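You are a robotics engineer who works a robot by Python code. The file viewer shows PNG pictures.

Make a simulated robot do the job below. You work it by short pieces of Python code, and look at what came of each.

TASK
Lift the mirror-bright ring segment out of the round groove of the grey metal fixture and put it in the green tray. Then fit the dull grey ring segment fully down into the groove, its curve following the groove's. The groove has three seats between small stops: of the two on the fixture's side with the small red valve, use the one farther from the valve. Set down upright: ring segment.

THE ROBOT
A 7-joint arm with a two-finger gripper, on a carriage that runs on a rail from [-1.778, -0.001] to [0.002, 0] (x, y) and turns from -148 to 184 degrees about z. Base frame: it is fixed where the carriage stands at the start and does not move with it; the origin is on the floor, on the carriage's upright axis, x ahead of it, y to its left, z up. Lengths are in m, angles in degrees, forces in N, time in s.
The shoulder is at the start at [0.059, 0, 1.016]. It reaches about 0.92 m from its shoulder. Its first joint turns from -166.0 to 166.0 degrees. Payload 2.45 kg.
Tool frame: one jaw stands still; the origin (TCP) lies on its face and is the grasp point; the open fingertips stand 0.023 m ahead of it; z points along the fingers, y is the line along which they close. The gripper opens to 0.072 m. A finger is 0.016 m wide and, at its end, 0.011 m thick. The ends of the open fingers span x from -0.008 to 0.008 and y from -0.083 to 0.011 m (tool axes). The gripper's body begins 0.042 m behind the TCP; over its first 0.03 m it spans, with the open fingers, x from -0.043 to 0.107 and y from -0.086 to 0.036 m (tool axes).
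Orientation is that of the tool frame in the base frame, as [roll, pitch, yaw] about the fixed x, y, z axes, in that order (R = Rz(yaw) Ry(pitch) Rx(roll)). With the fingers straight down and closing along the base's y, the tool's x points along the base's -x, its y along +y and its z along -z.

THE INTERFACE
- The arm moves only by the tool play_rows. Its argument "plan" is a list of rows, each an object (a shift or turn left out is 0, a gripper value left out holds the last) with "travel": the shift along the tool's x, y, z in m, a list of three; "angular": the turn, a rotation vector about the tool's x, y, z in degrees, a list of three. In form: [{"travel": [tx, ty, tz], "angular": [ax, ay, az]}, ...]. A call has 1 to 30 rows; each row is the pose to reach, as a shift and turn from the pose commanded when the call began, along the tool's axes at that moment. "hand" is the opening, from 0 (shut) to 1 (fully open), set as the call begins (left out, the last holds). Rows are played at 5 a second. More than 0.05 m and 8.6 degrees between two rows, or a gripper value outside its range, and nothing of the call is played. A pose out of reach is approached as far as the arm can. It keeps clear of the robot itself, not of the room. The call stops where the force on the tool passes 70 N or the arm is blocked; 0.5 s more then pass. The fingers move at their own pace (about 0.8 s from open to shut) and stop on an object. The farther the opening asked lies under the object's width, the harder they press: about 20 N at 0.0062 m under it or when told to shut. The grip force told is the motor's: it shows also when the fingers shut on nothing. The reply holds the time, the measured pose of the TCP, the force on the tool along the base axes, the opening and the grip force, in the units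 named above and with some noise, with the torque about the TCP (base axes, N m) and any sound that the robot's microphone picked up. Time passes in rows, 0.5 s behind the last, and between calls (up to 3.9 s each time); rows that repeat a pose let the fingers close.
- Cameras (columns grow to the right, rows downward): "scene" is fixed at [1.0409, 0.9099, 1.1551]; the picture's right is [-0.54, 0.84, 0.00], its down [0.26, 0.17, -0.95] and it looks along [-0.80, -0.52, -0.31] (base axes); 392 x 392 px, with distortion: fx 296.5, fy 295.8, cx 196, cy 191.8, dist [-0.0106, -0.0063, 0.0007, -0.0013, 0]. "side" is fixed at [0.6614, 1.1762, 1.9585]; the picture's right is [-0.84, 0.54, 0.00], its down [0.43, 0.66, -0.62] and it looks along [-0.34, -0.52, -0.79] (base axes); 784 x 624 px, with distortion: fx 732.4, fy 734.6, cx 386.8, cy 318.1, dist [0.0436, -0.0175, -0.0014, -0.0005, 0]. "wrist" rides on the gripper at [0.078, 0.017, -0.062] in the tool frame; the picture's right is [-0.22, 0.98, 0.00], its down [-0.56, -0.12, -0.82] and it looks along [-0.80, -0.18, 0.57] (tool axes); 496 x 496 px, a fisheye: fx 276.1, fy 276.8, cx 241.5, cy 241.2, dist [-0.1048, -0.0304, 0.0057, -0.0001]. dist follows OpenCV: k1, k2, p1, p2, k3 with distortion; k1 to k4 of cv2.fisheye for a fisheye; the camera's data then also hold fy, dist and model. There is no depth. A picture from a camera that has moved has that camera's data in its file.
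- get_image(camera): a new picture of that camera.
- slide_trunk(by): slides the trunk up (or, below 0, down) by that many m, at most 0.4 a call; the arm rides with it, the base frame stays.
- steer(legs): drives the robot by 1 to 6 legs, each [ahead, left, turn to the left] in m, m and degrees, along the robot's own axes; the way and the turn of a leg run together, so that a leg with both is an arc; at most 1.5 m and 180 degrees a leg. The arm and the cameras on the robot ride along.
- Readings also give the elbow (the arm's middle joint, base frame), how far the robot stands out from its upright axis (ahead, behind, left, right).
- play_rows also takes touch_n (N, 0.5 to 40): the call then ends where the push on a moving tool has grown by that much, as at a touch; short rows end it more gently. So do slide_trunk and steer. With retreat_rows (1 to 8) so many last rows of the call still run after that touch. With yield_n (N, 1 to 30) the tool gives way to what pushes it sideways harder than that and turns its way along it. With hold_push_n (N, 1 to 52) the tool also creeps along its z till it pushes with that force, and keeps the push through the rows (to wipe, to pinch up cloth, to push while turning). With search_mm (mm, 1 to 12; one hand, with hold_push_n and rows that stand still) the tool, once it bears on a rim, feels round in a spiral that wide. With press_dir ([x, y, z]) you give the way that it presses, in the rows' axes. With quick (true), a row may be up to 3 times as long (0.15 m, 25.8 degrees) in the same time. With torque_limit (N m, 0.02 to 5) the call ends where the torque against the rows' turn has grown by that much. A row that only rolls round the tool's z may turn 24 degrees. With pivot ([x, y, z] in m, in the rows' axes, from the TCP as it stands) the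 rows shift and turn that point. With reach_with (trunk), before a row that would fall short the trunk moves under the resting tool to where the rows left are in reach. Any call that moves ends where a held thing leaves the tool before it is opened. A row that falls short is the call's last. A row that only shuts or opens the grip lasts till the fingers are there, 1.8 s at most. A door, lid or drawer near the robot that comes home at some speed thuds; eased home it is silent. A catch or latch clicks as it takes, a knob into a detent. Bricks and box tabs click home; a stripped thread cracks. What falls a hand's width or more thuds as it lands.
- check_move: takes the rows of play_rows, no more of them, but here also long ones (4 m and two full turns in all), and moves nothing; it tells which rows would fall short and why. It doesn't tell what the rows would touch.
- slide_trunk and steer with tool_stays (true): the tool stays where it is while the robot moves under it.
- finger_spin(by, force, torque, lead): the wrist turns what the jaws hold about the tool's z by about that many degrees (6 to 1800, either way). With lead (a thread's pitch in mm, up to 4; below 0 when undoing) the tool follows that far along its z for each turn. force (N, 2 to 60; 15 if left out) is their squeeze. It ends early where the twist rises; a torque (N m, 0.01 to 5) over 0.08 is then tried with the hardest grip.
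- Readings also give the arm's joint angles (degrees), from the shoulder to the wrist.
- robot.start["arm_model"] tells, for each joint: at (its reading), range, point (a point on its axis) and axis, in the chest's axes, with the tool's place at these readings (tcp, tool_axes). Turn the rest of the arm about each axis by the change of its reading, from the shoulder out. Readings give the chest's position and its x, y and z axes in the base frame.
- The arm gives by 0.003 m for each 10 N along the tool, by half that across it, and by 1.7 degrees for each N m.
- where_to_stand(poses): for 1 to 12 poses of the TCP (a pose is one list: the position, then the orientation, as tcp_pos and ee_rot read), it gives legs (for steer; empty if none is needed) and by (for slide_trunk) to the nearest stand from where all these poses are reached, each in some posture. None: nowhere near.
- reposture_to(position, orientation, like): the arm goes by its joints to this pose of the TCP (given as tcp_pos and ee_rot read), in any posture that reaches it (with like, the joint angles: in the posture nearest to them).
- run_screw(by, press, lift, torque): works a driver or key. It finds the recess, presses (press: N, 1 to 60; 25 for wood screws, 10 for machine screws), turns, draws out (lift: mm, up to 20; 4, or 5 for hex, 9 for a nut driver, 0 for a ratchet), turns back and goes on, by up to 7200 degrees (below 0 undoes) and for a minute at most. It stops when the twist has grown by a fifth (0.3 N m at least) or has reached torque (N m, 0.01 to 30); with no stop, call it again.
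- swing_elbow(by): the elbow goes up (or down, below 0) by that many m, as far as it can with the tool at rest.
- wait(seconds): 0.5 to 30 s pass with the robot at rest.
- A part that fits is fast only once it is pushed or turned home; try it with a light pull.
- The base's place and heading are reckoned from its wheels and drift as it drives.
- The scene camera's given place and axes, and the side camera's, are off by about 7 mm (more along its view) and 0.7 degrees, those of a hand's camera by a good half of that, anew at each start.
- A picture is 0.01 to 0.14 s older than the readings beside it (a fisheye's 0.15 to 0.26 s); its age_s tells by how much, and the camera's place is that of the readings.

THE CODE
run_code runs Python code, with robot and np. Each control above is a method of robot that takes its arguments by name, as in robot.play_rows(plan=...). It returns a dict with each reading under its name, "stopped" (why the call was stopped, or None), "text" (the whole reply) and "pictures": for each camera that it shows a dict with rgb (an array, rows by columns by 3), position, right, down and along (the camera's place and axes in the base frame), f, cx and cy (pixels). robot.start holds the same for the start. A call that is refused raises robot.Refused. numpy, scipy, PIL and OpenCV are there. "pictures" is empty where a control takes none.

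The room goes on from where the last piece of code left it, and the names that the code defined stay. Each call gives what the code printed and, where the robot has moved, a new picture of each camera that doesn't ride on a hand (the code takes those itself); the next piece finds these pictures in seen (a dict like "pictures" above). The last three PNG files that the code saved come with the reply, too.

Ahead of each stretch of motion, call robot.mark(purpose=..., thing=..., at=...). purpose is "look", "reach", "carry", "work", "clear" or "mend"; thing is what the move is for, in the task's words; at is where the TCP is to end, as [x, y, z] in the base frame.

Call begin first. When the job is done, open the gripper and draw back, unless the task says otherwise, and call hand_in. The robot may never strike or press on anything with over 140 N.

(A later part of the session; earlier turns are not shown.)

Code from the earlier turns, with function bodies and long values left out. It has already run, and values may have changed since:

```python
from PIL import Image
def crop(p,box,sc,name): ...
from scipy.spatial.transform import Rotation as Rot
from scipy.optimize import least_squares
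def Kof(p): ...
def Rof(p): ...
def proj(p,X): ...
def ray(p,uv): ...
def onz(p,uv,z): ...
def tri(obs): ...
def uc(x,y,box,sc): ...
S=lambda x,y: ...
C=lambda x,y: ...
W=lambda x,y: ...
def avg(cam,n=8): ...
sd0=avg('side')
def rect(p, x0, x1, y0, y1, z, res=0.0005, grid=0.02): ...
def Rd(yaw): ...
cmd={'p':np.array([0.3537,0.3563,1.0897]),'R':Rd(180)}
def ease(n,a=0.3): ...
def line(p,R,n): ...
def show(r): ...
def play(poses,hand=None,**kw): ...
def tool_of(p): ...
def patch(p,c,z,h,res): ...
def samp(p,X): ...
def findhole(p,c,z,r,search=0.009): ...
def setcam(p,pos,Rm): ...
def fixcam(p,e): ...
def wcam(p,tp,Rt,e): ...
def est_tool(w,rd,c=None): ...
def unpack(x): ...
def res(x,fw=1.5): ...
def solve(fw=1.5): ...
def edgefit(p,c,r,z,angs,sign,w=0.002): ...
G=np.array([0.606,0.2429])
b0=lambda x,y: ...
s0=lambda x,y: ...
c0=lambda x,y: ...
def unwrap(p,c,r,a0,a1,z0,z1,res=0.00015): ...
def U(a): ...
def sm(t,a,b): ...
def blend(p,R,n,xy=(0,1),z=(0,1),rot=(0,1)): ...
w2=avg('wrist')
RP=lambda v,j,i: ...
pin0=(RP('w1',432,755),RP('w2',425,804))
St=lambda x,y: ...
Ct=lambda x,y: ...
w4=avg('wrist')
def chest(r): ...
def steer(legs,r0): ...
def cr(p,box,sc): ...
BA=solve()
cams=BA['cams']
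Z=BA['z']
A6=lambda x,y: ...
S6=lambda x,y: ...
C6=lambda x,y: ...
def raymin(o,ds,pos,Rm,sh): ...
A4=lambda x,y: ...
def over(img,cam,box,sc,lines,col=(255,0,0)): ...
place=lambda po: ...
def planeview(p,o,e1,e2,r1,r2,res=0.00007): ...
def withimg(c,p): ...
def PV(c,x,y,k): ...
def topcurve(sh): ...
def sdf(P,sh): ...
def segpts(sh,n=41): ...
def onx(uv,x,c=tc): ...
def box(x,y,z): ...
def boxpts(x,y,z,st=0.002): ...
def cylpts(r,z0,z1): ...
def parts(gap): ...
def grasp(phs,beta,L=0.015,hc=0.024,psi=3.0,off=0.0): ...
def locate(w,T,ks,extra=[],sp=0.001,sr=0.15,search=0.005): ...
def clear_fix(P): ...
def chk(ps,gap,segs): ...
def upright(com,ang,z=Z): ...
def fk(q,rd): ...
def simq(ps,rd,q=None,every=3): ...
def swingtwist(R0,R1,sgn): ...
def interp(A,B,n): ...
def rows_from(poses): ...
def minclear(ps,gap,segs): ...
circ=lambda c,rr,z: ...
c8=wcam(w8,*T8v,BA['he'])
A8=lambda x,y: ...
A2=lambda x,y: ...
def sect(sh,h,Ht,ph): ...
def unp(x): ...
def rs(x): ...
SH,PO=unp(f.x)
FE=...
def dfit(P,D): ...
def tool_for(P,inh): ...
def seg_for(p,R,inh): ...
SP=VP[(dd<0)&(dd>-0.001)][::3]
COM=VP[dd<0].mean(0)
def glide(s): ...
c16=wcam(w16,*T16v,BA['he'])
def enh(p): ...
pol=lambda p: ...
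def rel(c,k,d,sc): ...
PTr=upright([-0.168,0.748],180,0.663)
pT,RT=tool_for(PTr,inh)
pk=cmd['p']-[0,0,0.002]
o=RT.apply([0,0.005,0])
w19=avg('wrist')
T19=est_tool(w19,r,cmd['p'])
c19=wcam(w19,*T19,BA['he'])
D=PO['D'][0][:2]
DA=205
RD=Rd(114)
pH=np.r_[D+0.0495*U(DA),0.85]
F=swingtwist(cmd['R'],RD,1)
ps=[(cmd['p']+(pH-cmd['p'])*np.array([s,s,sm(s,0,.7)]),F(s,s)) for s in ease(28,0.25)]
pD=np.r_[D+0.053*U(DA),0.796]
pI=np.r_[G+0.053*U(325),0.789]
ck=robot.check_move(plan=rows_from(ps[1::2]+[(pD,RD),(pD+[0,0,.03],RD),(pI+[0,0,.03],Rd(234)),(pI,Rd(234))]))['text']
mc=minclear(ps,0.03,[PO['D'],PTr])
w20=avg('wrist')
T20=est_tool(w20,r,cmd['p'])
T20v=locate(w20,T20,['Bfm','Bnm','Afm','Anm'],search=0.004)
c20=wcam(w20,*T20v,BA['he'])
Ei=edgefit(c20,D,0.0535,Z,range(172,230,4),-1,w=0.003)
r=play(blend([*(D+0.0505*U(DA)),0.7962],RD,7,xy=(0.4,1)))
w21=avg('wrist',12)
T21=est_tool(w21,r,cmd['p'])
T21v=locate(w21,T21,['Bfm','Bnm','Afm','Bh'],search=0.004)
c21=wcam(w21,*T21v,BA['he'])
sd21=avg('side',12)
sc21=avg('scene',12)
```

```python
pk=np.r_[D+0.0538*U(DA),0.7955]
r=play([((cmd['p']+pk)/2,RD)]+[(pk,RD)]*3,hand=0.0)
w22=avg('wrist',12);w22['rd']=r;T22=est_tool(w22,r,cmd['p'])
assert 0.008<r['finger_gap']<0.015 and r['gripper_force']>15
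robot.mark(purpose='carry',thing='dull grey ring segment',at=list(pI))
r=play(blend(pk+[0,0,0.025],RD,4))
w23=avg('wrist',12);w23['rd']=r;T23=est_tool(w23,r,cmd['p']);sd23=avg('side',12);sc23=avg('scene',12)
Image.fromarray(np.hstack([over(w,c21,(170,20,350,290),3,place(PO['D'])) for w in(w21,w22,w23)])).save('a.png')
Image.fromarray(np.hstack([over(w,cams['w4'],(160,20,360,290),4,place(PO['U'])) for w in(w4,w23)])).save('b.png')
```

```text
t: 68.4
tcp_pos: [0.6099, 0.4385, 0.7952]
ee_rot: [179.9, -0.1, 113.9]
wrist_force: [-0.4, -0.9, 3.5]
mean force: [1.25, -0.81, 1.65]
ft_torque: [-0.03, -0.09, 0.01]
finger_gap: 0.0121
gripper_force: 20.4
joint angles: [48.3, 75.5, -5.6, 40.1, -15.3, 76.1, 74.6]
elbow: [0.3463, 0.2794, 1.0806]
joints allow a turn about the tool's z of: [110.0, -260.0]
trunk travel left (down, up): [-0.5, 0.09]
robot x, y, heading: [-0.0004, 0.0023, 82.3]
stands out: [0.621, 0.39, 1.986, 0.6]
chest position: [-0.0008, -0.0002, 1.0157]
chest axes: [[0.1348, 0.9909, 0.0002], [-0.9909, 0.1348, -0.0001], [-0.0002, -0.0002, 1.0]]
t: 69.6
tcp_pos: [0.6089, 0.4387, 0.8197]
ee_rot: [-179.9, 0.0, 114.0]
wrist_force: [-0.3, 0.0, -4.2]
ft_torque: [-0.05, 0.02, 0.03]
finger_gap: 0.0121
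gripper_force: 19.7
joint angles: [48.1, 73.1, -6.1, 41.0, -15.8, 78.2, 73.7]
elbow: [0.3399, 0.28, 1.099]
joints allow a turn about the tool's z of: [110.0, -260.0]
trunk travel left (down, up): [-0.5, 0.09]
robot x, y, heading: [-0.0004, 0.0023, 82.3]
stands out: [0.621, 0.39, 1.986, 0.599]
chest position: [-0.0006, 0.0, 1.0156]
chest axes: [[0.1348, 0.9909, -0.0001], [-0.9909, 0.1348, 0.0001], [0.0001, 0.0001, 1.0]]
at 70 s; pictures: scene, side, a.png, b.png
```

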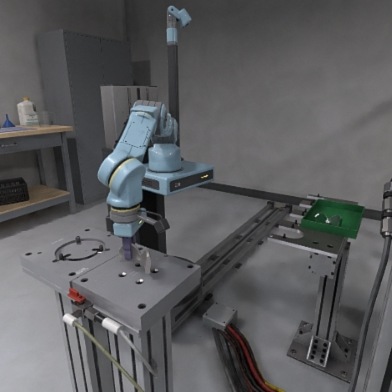

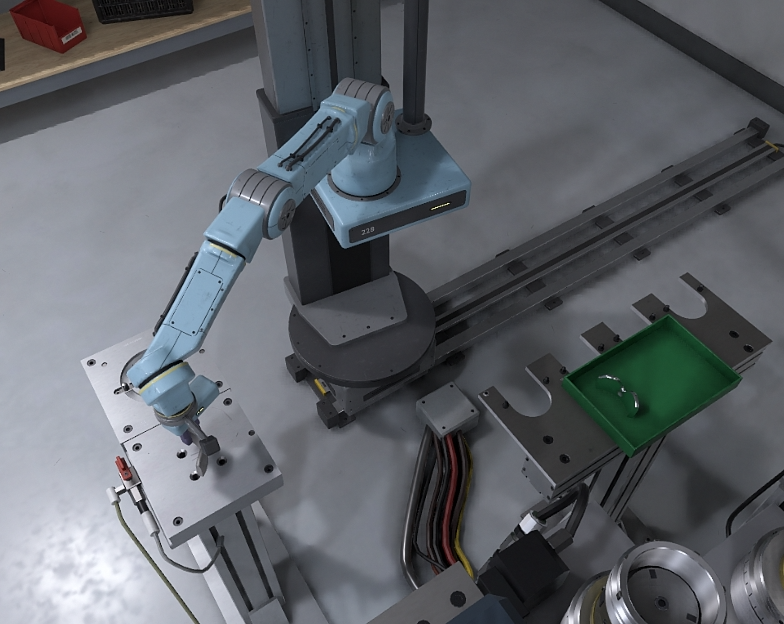

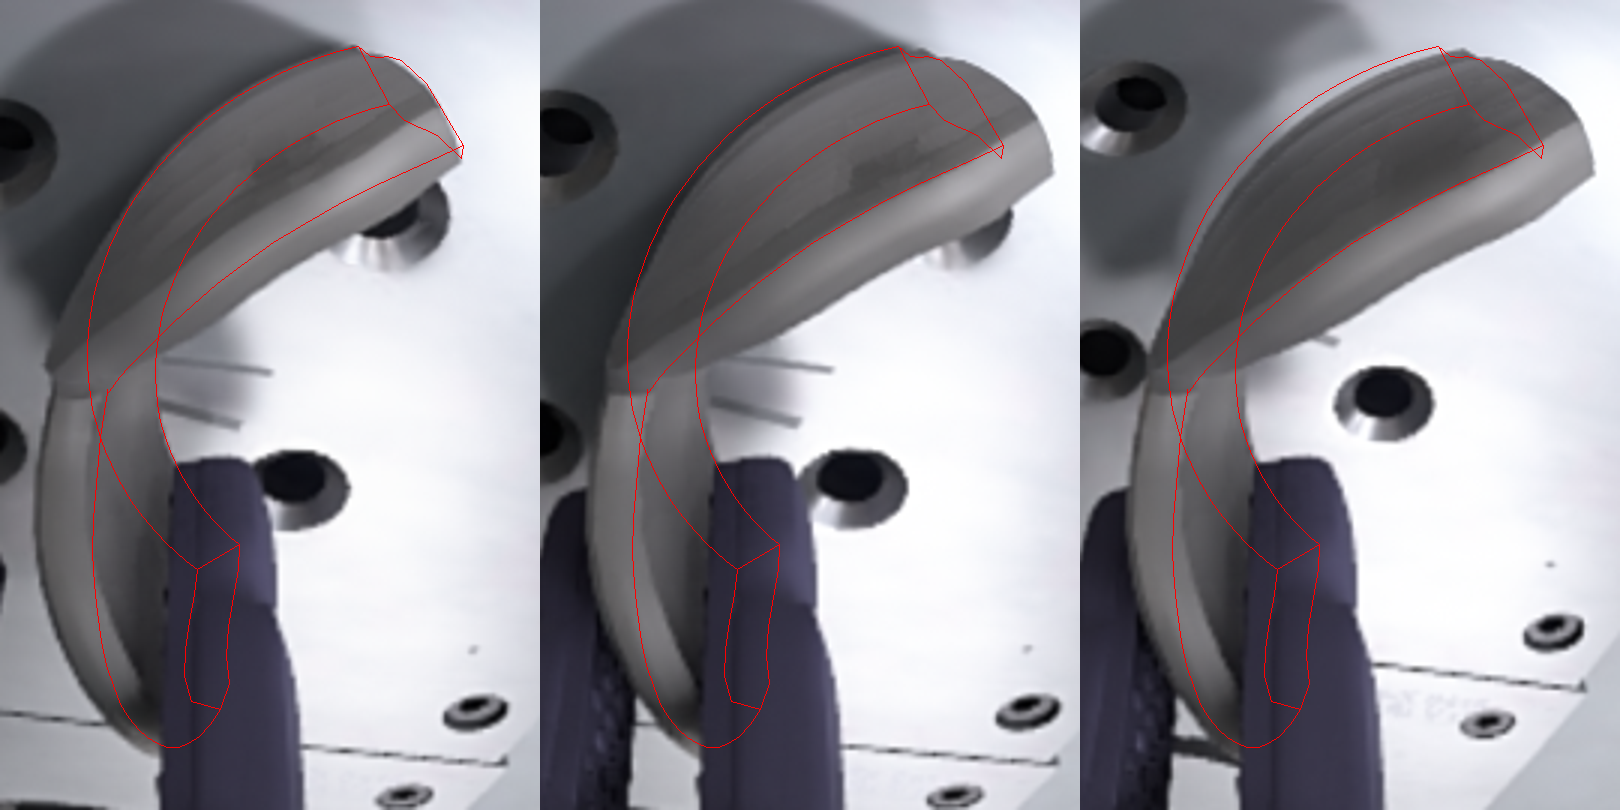

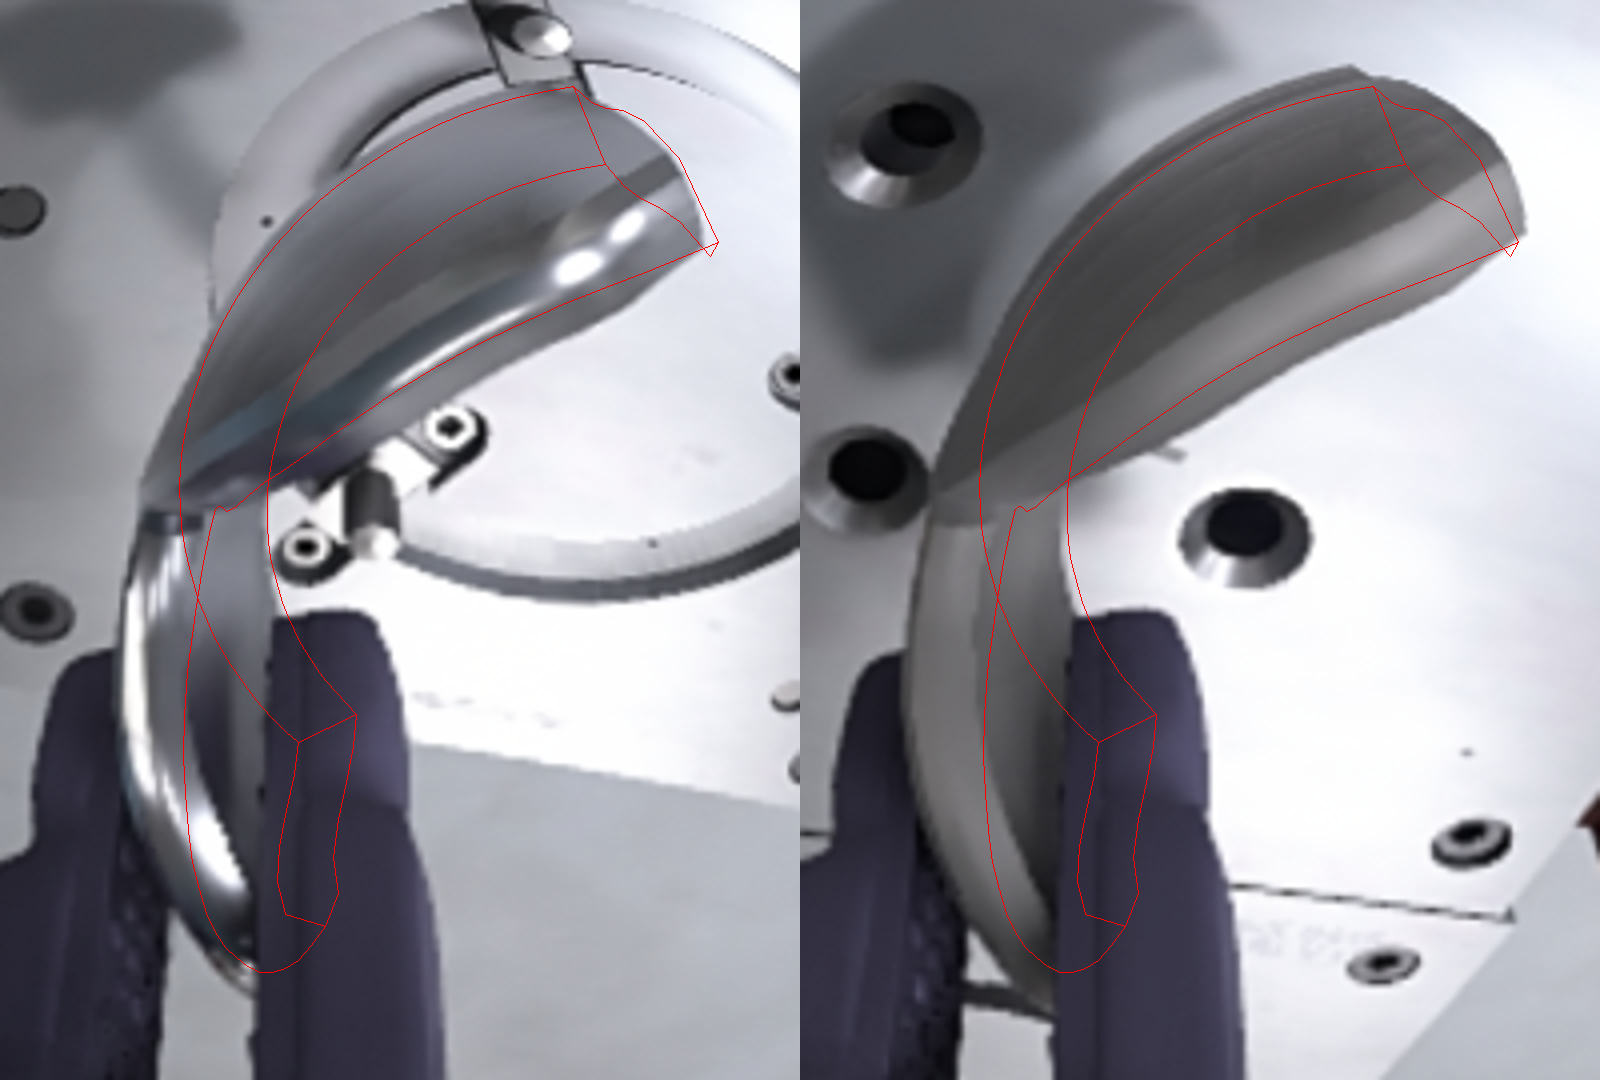

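```python
for nm,c,ao,ai in[('w6',cams['w6'],list(range(255,345,4))+list(range(15,50,4)),list(range(75,108,3))+list(range(135,185,3))),('w4',cams['w4'],list(range(258,345,4))+list(range(15,50,4)),list(range(80,108,3))+list(range(135,160,3))),('w1',cams['w1'],list(range(255,345,4))+list(range(10,40,4)),list(range(70,108,4))+list(range(135,228,4)))]:
    Ei=edgefit(c,G,0.0503,Z,ai,-1,w=0.0015);Eo=edgefit(c,G,0.066,Z,ao,1,w=0.0015)
    f=least_squares(lambda q:np.r_[np.hypot(*(Ei-q[:2]).T)-q[2],np.hypot(*(Eo-q[:2]).T)-q[3]],[*G,.05,.066],loss='soft_l1',f_scale=0.0002);print(nm,f.x,f.fun.std())
X,e=tri([(c8,A8(463,258)),(cams['w4'],uc(378,545,(160,20),4)),(cams['w1'],uc(371,634,(185,5),4))]);print('pin240',X,e,np.degrees(np.arctan2(*(X[:2]-G)[::-1]))%360)
X,e=tri([(c8,A8(105,368)),(cams['w6'],A6(973,704)),(cams['w1'],uc(808,386,(185,5),4)),(cams['w2'],pin0[1])]);print('pin0',X,e,np.degrees(np.arctan2(*(X[:2]-G)[::-1])))
X,e=tri([(c8,A8(399,134)),(cams['w6'],A6(672,792)),(cams['w4'],uc(653,543,(160,20),4))]);print('dot',X,e,np.degrees(np.arctan2(*(X[:2]-G)[::-1]))%360,np.hypot(*(X[:2]-G)))
T22v=locate(w22,T22,['Bfm','Bnm','Afm','Bh'],search=0.004);c22=wcam(w22,*T22v,BA['he'])
T23v=locate(w23,T23,['Bfm','Bnm','Afm','Bh'],search=0.004);c23=wcam(w23,*T23v,BA['he']);print(T22v[0],T23v[0],cmd['p'])
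PD=(np.array([0.6591,0.4626,Z]),Rot.from_euler('z',180.1,degrees=True).as_matrix())
FE.update({'No':np.array([0.066,-0.002,0.018]),'Ho':np.r_[0.066*U(20),0.03],'Bi':np.r_[0.0527*U(8),0],'E1ti':np.r_[0.057*U(-52),0.038]})
DF=[('E1o',(24,3),(1,1)),('E1ti',(52,14),(1,1)),('No',(20,0),(.5,.5)),('Ho',(11,0),(1,0)),('Bi',(8,0),(1,0))]
def mk(x): R=Rot.from_rotvec(x[3:]).as_matrix();pv=PD[0]+PD[1]@[0.05,0,0];return pv+R@(PD[0]-pv)+x[:3],R@PD[1]
f=least_squares(lambda x:np.r_[np.concatenate([(proj(c22,mk(x)[0]+mk(x)[1]@FE[k])[0]-proj(c21,PD[0]+PD[1]@FE[k])[0]-np.array(d)/3)*w/0.5 for k,d,w in DF]),x[2]/0.0005,x[3:5]/np.radians(1.5)],np.zeros(6),x_scale=0.001)
print(f.x[:3],np.degrees(f.x[3:]),np.round(f.fun,1));P22=mk(f.x)
inh=(T22v[1].T@(P22[0]-T22v[0]),T22v[1].T@P22[1]);print(inh)
P23=seg_for(T23v[0],Rot.from_matrix(T23v[1]),inh)
Image.fromarray(np.hstack([over(w21,c21,(160,20,360,290),4,place(PD)),over(w23,c23,(160,20,360,290),4,place(P23))])).save('a.png')
Image.fromarray(np.vstack([np.hstack([over(enh(sc21),cams['sc'],(110,235,160,290),12,place(PD)),over(enh(sc23),cams['sc'],(110,225,160,280),12,place(P23))]),np.hstack([over(sd21,cams['sd'],(172,430,222,490),12,place(PD)),over(sd23,cams['sd'],(172,422,222,482),12,place(P23))])])).save('b.png')
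```

```text
w6 [0.6059 0.2432 0.0504 0.0662] 0.00023638700502896356
w4 [0.6061 0.2432 0.0504 0.0664] 0.00019589215620255827
w1 [0.6061 0.2432 0.0504 0.0661] 0.00024657292600795144
pin240 [0.5784 0.192  0.7699] [array([-0.4, -1. ]), array([ 0.4, -0.8]), array([-0.8,  0.1])] 241.52995909906326
pin0 [0.6644 0.2429 0.7703] [array([-0.5, -0.6]), array([ 0.7, -0.6]), array([-0.7, -0.1]), array([-0.7, -0.1])] 0.016575464062532817
dot [0.636  0.1922 0.7503] [array([-0.,  0.]), array([-0.1, -0.1]), array([0.1, 0.1])] 300.6467145316062 0.058874173199666965
Bfm [ 0.001  -0.0019] 0.0082
Bnm [-0.0003 -0.001 ] 0.0082
Afm [ 0.0013 -0.0029] 0.0078
Bh [-0.0004 -0.0009] 0.0059
shift [ 0.0001  0.0005 -0.0008] [ 0.0217  0.1663 -0.0115] [-0.   0.3 -0.2  0.9 -0.1 -1.   0.1 -0.5  0.1  0.5 -0.8  0.1  1.1 -0.1]
Bfm [ 0.0014 -0.0021] 0.0082
Bnm [-0.0009 -0.0017] 0.0083
Afm [ 0.0015 -0.0032] 0.0079
Bh [-0.0012 -0.001 ] 0.006
shift [ 0.0002  0.0002 -0.0016] [ 0.0153  0.1016 -0.0508] [-0.4  0.3 -0.1  0.8  0.1 -0.9  0.3 -0.5  0.2  0.2 -1.6  0.1  0.7 -0.3]
[0.6104 0.4392 0.7949] [0.6098 0.439  0.8186] [0.61   0.4395 0.8205]
[-0.0015 -0.0004  0.0003] [-0.0688  2.2665 -2.0491] [ 0.8  0.3 -0.5 -0.1 -1.3 -0.5  0.9  0.  -0.4 -0.   0.5 -0.   1.5]
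(array([0.0001, 0.0518, 0.0379]), array([[ 0.4357, -0.9   , -0.0127],
       [-0.8993, -0.4359,  0.0357],
       [-0.0377, -0.0041, -0.9993]]))
at 70 s; pictures: a.png, b.png
```

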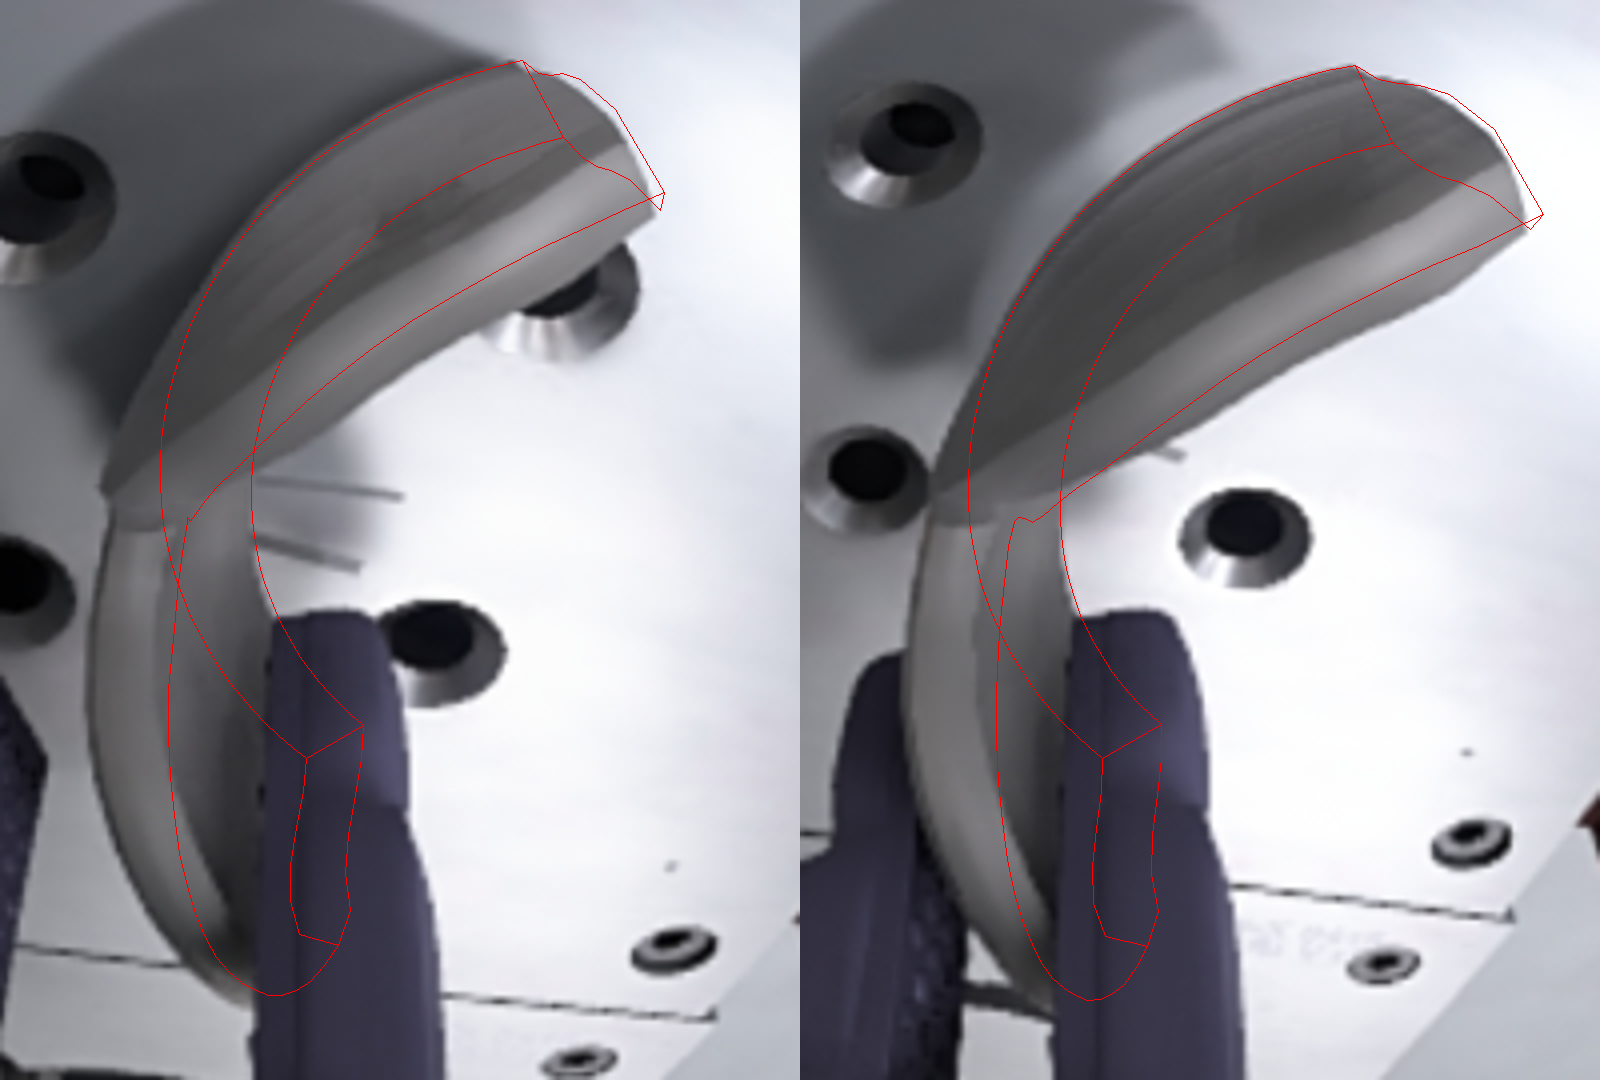

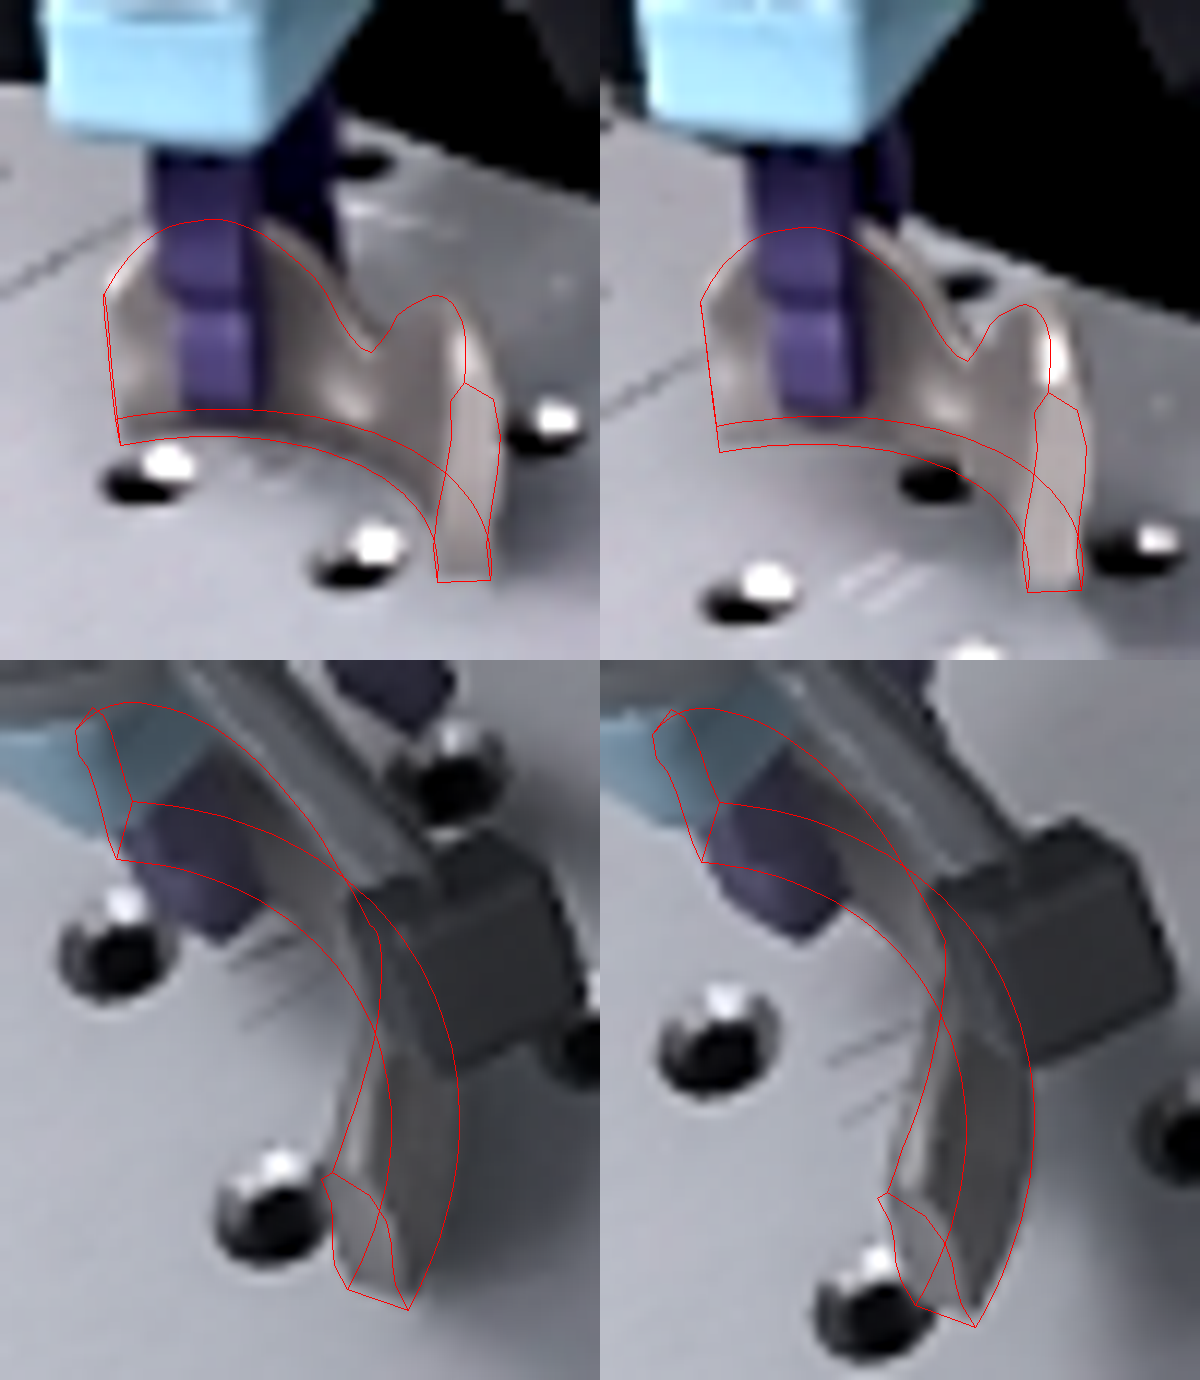

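```python
G=np.array([0.6060,0.2432]);ZG=0.7508
PS=(np.r_[G,ZG],Rot.from_euler('z',300.4,degrees=True).as_matrix());pI,RI=tool_for(PS,inh);print(pI,RI.as_euler('xyz',degrees=True))
rv=(cmd['R'].inv()*RI).as_rotvec();pH=pI+[0,0,0.027];ps=[]
for s in ease(19,0.28): ps.append((cmd['p']+(pH-cmd['p'])*np.array([s,s,sm(s,.85,1)])+[0,0,0.006*np.sin(np.pi*s)],cmd['R']*Rot.from_rotvec(rv*s)))
cl=[clear_fix(SP@seg_for(p,R,inh)[1].T+seg_for(p,R,inh)[0]) for p,R in ps];print(np.round(np.array(cl)*1000));ck=robot.check_move(plan=rows_from(ps+[(pI,RI)]))['text'];print(ck)
assert min(cl)>0.005 and 'every row' in ck
robot.mark(purpose='carry',thing='dull grey ring segment',at=list(pI))
r=play(ps)
w24=avg('wrist',12);w24['rd']=r;T24=est_tool(w24,r,cmd['p']);sd24=avg('side',12);sc24=avg('scene',12);c24=wcam(w24,*T24,BA['he'])
P24=seg_for(T24[0],Rot.from_matrix(T24[1]),inh);GC=[circ(G,.0504,Z),circ(G,.0662,Z)]
Image.fromarray(over(w24,c24,(0,0,496,496),2,place(P24)+GC)).save('a.png')
Image.fromarray(np.hstack([over(sd24,cams['sd'],(105,325,195,415),8,place(P24)+GC),over(enh(sc24),cams['sc'],(40,205,112,277),10,place(P24)+GC)])).save('b.png')
```

```text
[0.6499 0.2134 0.7869] [ 177.9538    0.7286 -123.7665]
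[26. 26. 27. 28. 29. 30. 31. 31. 32. 32. 23. 19. 18. 20. 15. 11.  8.  7.  7.]
every row is in reach
t: 73.8
tcp_pos: [0.6493, 0.2134, 0.8126]
ee_rot: [178.2, 0.8, -123.8]
wrist_force: [-0.5, -0.9, -3.5]
ft_torque: [0.04, -0.06, -0.01]
finger_gap: 0.0121
gripper_force: 19.3
joint angles: [79.6, 65.7, 22.3, 63.8, -40.0, 64.6, -47.9]
elbow: [0.3909, 0.0925, 1.1522]
joints allow a turn about the tool's z of: [290.0, -130.0]
trunk travel left (down, up): [-0.5, 0.09]
robot x, y, heading: [-0.0004, 0.0023, 82.3]
stands out: [0.354, 0.39, 1.986, 0.696]
chest position: [0.0, -0.0006, 1.0173]
chest axes: [[0.1348, 0.9909, 0.0], [-0.9909, 0.1348, 0.0002], [0.0002, 0.0, 1.0]]
at 74 s; pictures: scene, side, a.png, b.png
```

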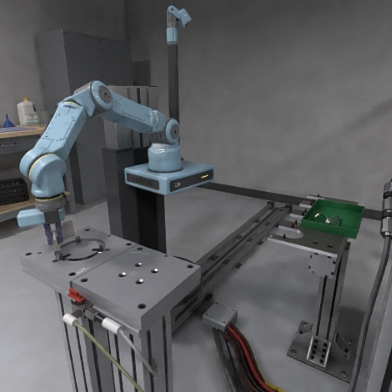

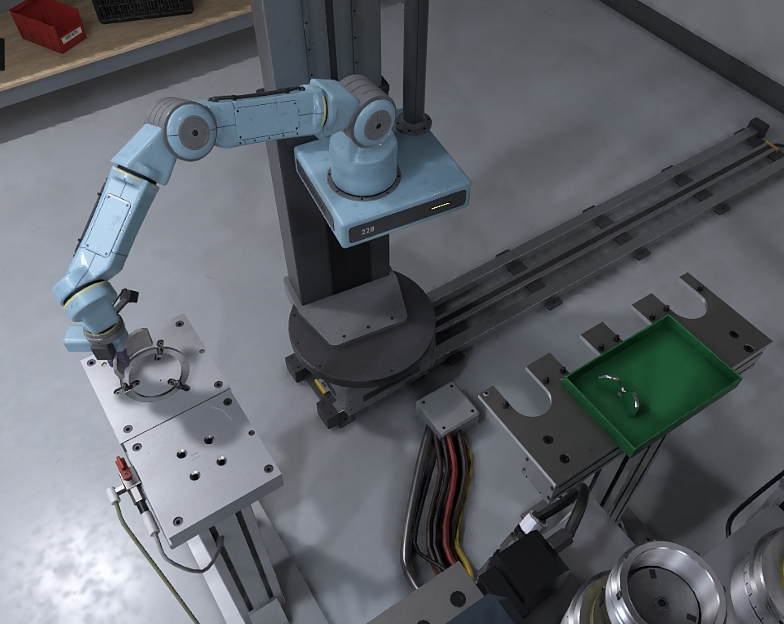

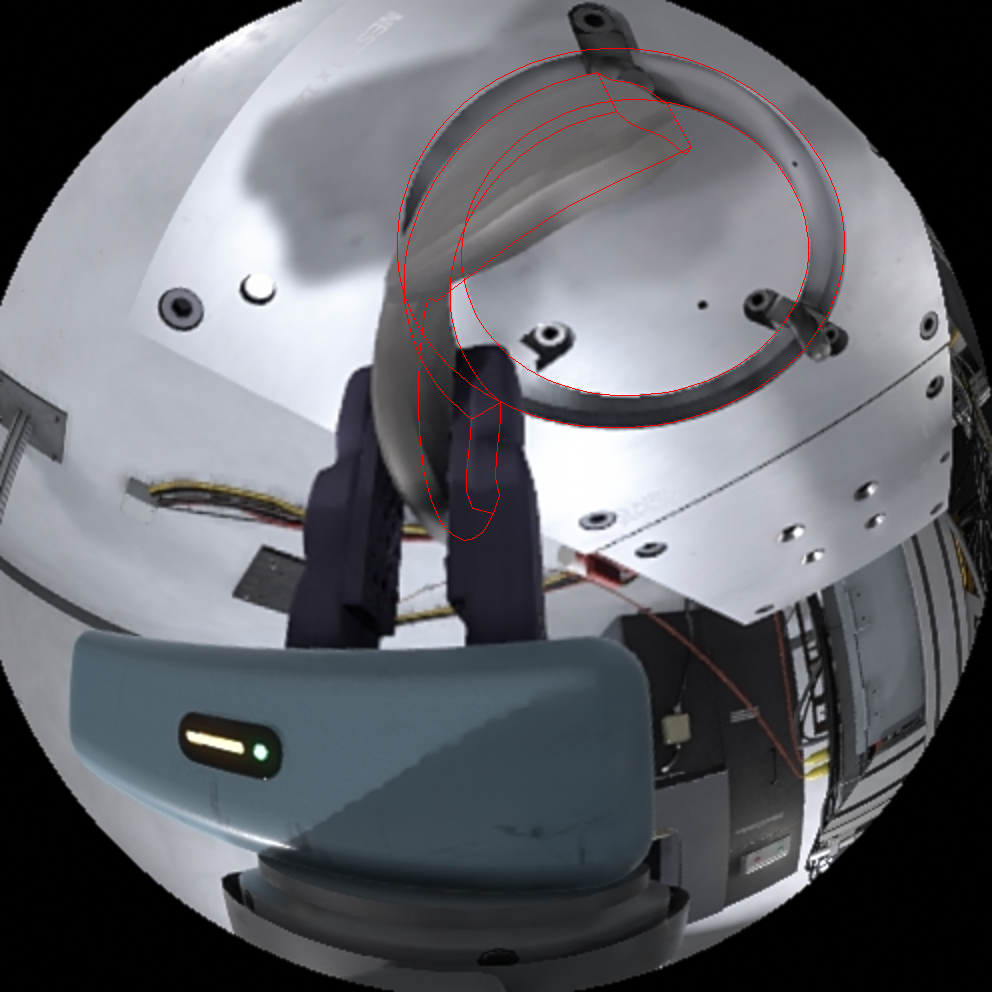

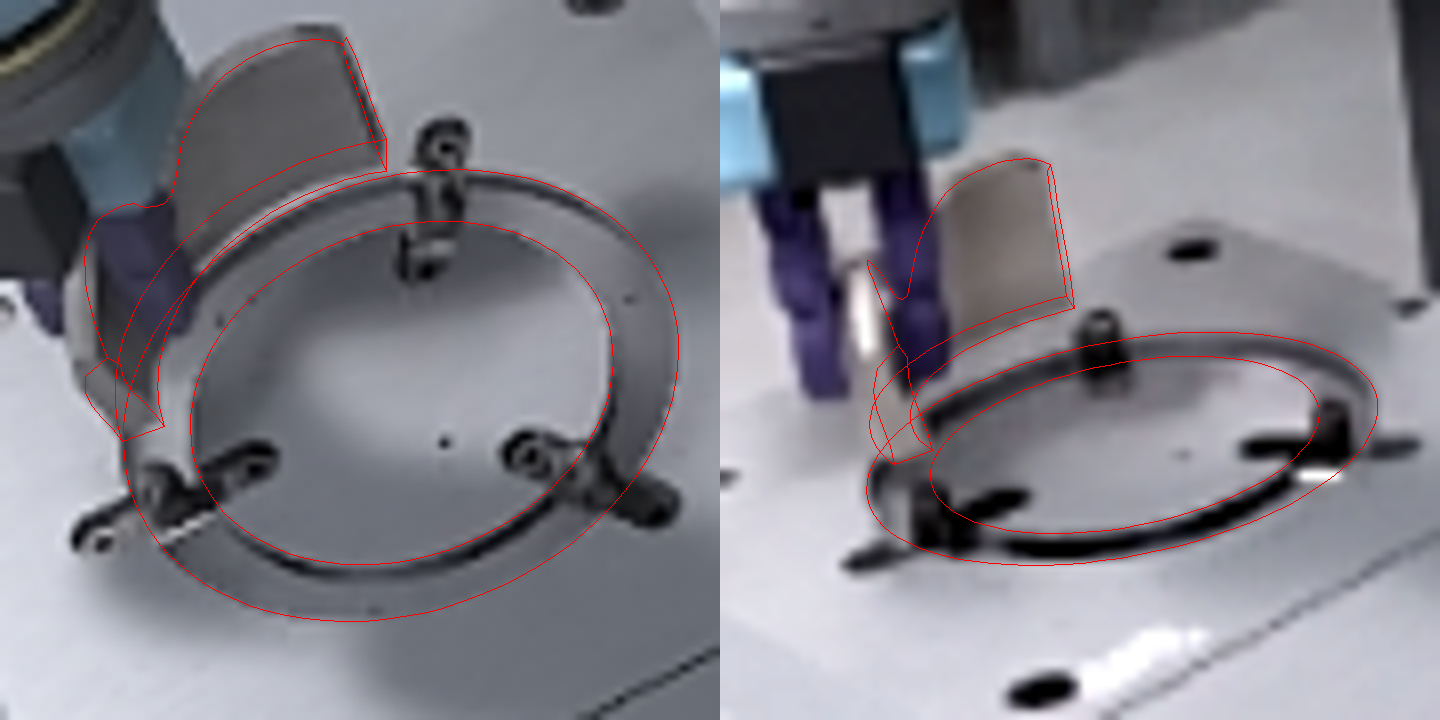

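```python
T24v=locate(w24,T24,['Afl','Afm','Anm','dot','Bfm'],search=0.003);P24=seg_for(T24v[0],Rot.from_matrix(T24v[1]),inh)
print(T24v[0],cmd['p'],P24[0],Rot.from_matrix(P24[1]).as_euler('xyz',degrees=True))
dv=(PS[0]+PS[1]@COM-P24[0]-P24[1]@COM);print(dv);assert np.linalg.norm(dv[:2])<0.003
pJ=np.r_[cmd['p'][:2]+dv[:2],pI[2]]
r=play([(pJ+[0,0,d],RI) for d in(.025,.021,.017,.0135,.0105,.008,.006,.004,.0025,.001,-.0005,-.002,-.0035)],touch_n=7)
w25=avg('wrist',12);w25['rd']=r;T25=est_tool(w25,r);T25v=locate(w25,T25,['Afl','Afm','Anm','dot'],search=0.003);c25=wcam(w25,*T25v,BA['he'])
P25=seg_for(T25v[0],Rot.from_matrix(T25v[1]),inh);print(T25[0],T25v[0],P25[0]+P25[1]@[0.05,0,0],P25[0],Rot.from_matrix(P25[1]).as_euler('xyz',degrees=True))
sd25=avg('side',12);sc25=avg('scene',12)
crop(w25,(0,0,496,496),2,'a.png')
Image.fromarray(np.hstack([over(sd25,cams['sd'],(105,325,195,415),8,place(PS)),over(enh(sc25),cams['sc'],(40,205,112,277),10,place(PS))])).save('b.png')
```

```text
Afl [0.0006 0.0017] 0.0084
Afm [0.0005 0.0033] 0.0073
Anm [-0.0015  0.002 ] 0.0084
dot [-0.0002  0.0005] 0.0015
Bfm [-0.0009  0.0025] 0.008
shift [-0.0003 -0.0008 -0.0002] [-0.2513 -0.0524 -0.4466] [-0.8 -0.9 -0.3 -2.5 -0.9 -1.9  1.8  2.7 -1.2  1.6 -0.3 -0.8 -0.2 -1.7 -0.3 -3. ]
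[0.6493 0.2125 0.8133] [0.6499 0.2134 0.8139] [0.6058 0.2425 0.7769] [  0.0459  -0.4264 -60.1959]
[ 0.0007  0.0008 -0.0265]
t: 77.1
tcp_pos: [0.6494, 0.2142, 0.7876]
ee_rot: [178.1, 0.7, -124.0]
wrist_force: [-0.1, 0.1, -2.2]
ft_torque: [0.0, -0.06, 0.01]
finger_gap: 0.0121
gripper_force: 19.6
joint angles: [79.1, 68.2, 21.6, 62.7, -39.8, 62.8, -47.2]
elbow: [0.3961, 0.0943, 1.1381]
joints allow a turn about the tool's z of: [280.0, -130.0]
trunk travel left (down, up): [-0.5, 0.09]
robot x, y, heading: [-0.0003, 0.0023, 82.3]
stands out: [0.356, 0.39, 1.986, 0.697]
chest position: [0.0, -0.0005, 1.0172]
chest axes: [[0.1348, 0.9909, -0.0001], [-0.9909, 0.1348, 0.0001], [0.0001, 0.0001, 1.0]]
stopped in row 13: the force on the tool changed by as much as was asked; the commanded pose now lies on the row's line, as far along as the tool got
Afl [0.0011 0.0006] 0.0084
Afm [0.0014 0.0032] 0.0078
Anm [-0.0016  0.0048] 0.008
dot [0.0005 0.0004] 0.0015
shift [-0.0007 -0.0001 -0.0006] [-0.3393 -0.2301 -0.2269] [-0.3 -1.3 -1.8 -0.7 -0.8 -4.   1.7  4.1 -0.7 -0.1 -0.6 -2.3 -1.5 -1.5]
[0.6501 0.2141 0.7879] [0.6494 0.214  0.7873] [0.6308 0.2005 0.7512] [0.6059 0.2439 0.7508] [  0.0914  -0.5301 -60.0573]
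at 77 s; pictures: scene, side, a.png, b.png
```

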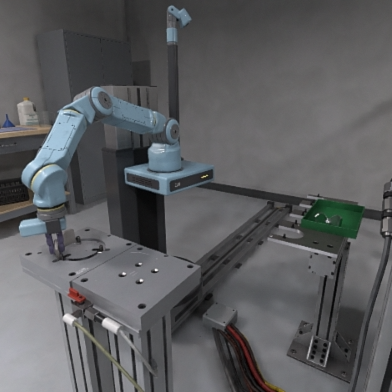

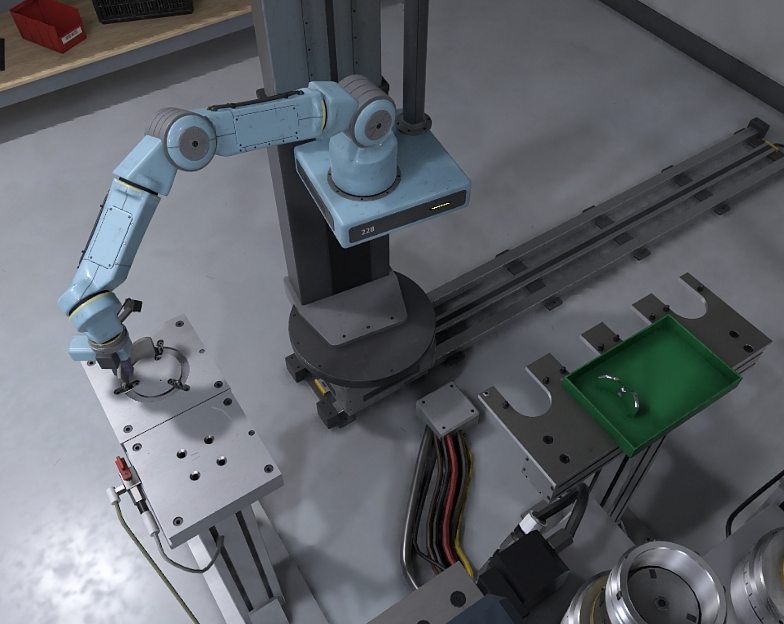

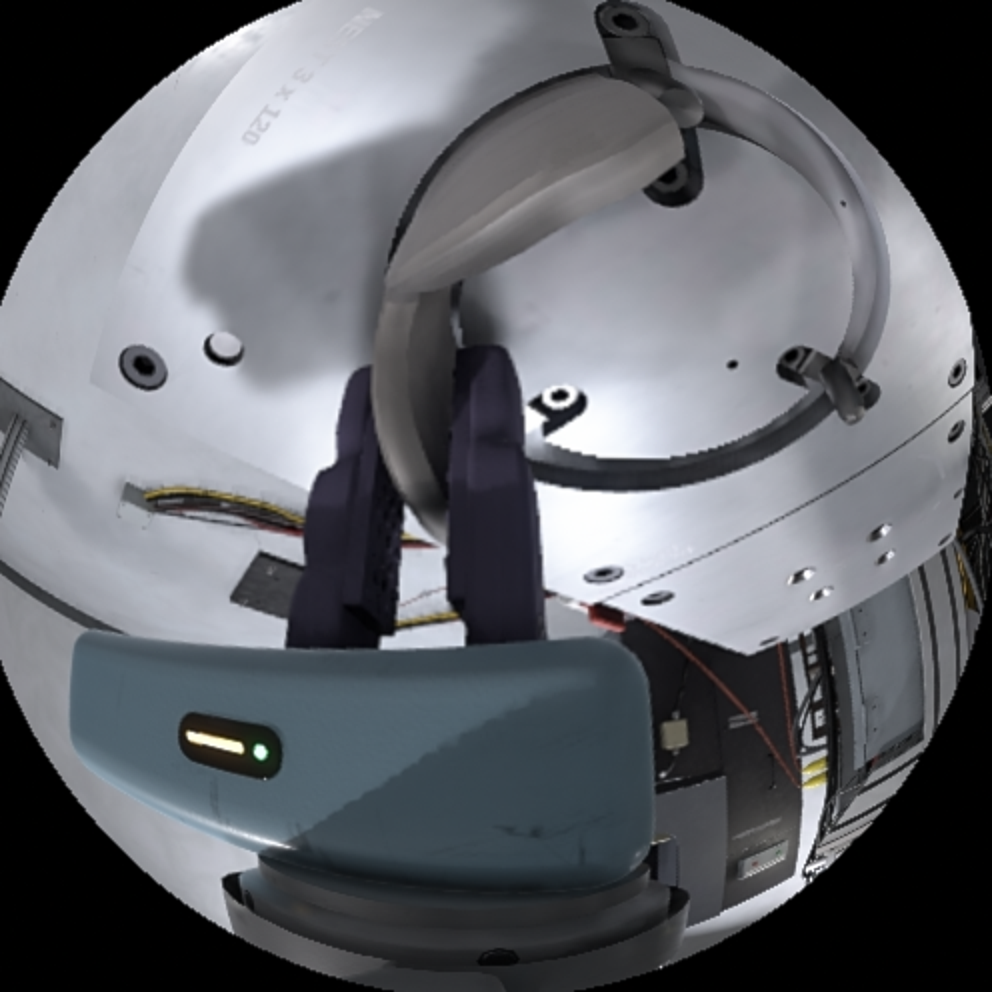

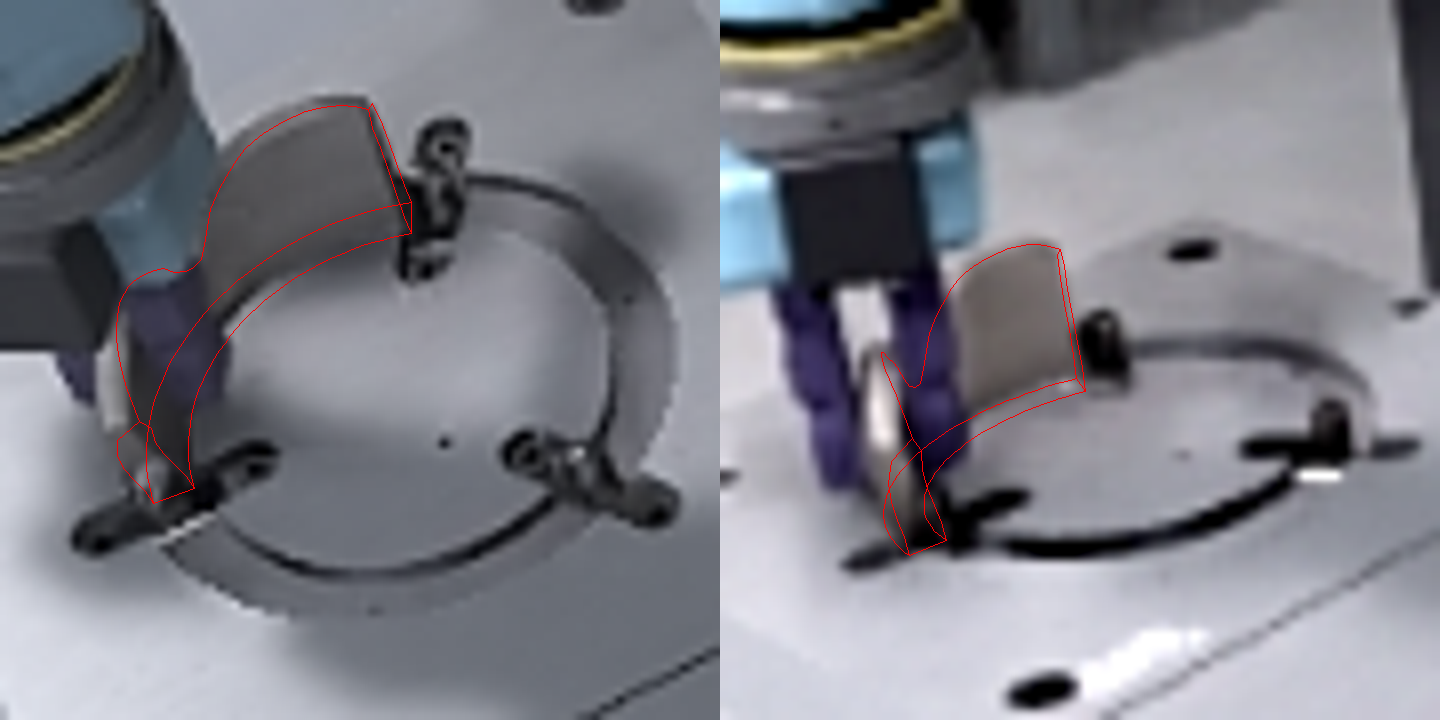

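```python
cmd['R']=RI;cmd['p']=np.r_[pJ[:2],T25[0][2]]
pk=cmd['p']-[0,0,0.001];o=RI.apply([0,0.0055,0]);o[2]=0
pE=pk+o+[-0.05,0,0.15]
robot.mark(purpose='clear',thing='dull grey ring segment',at=list(pE))
ps=[(pk,RI),(pk,RI),(pk+0.6*o,RI)]+[(pk+o+[-0.05*sm(t,0.3,1),0,0.15*sm(t,0,1)],RI) for t in np.arange(1,11)/10]
print(minclear(ps[2:],0.03,[PS]))
r=play(ps,hand=0.6)
w26=avg('wrist',12);T26=est_tool(w26,r,cmd['p']);c26=wcam(w26,*T26,BA['he']);sd26=avg('side',12);sc26=avg('scene',12)
Image.fromarray(np.hstack([cr(w26,(100,20,380,250),3),over(w26,c26,(100,20,380,250),3,place(PS)+GC)])).save('a.png')
Image.fromarray(np.vstack([np.hstack([cr(sd26,(105,325,195,415),6),cr(enh(sc26),(45,215,105,275),9)]),np.hstack([over(sd26,cams['sd'],(105,325,195,415),6,place(PS)),over(enh(sc26),cams['sc'],(45,215,105,275),9,place(PS))])])).save('b.png')
Image.fromarray(np.hstack([cr(sd0,(550,300,750,460),3),cr(sd26,(550,300,750,460),3),cr(sc26,(292,185,372,245),8)])).save('c.png')
```

```text
(np.float64(0.003707969884500839), np.float64(0.0034208988256723685))
t: 80.1
tcp_pos: [0.5951, 0.217, 0.9359]
ee_rot: [178.2, 0.8, -124.0]
wrist_force: [-0.2, -0.3, -0.1]
ft_torque: [-0.01, 0.0, 0.0]
finger_gap: 0.0429
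gripper_force: 0.0
joint angles: [80.6, 48.5, 22.9, 77.7, -36.4, 68.0, -47.6]
elbow: [0.3328, 0.0836, 1.2612]
joints allow a turn about the tool's z of: [330.0, -140.0]
trunk travel left (down, up): [-0.5, 0.09]
robot x, y, heading: [-0.0004, 0.0023, 82.3]
stands out: [0.351, 0.39, 1.986, 0.642]
chest position: [-0.0002, -0.0006, 1.0173]
chest axes: [[0.1348, 0.9909, 0.0001], [-0.9909, 0.1348, 0.0], [0.0, -0.0001, 1.0]]
at 80 s; pictures: scene, side, a.png, b.png, c.png
```

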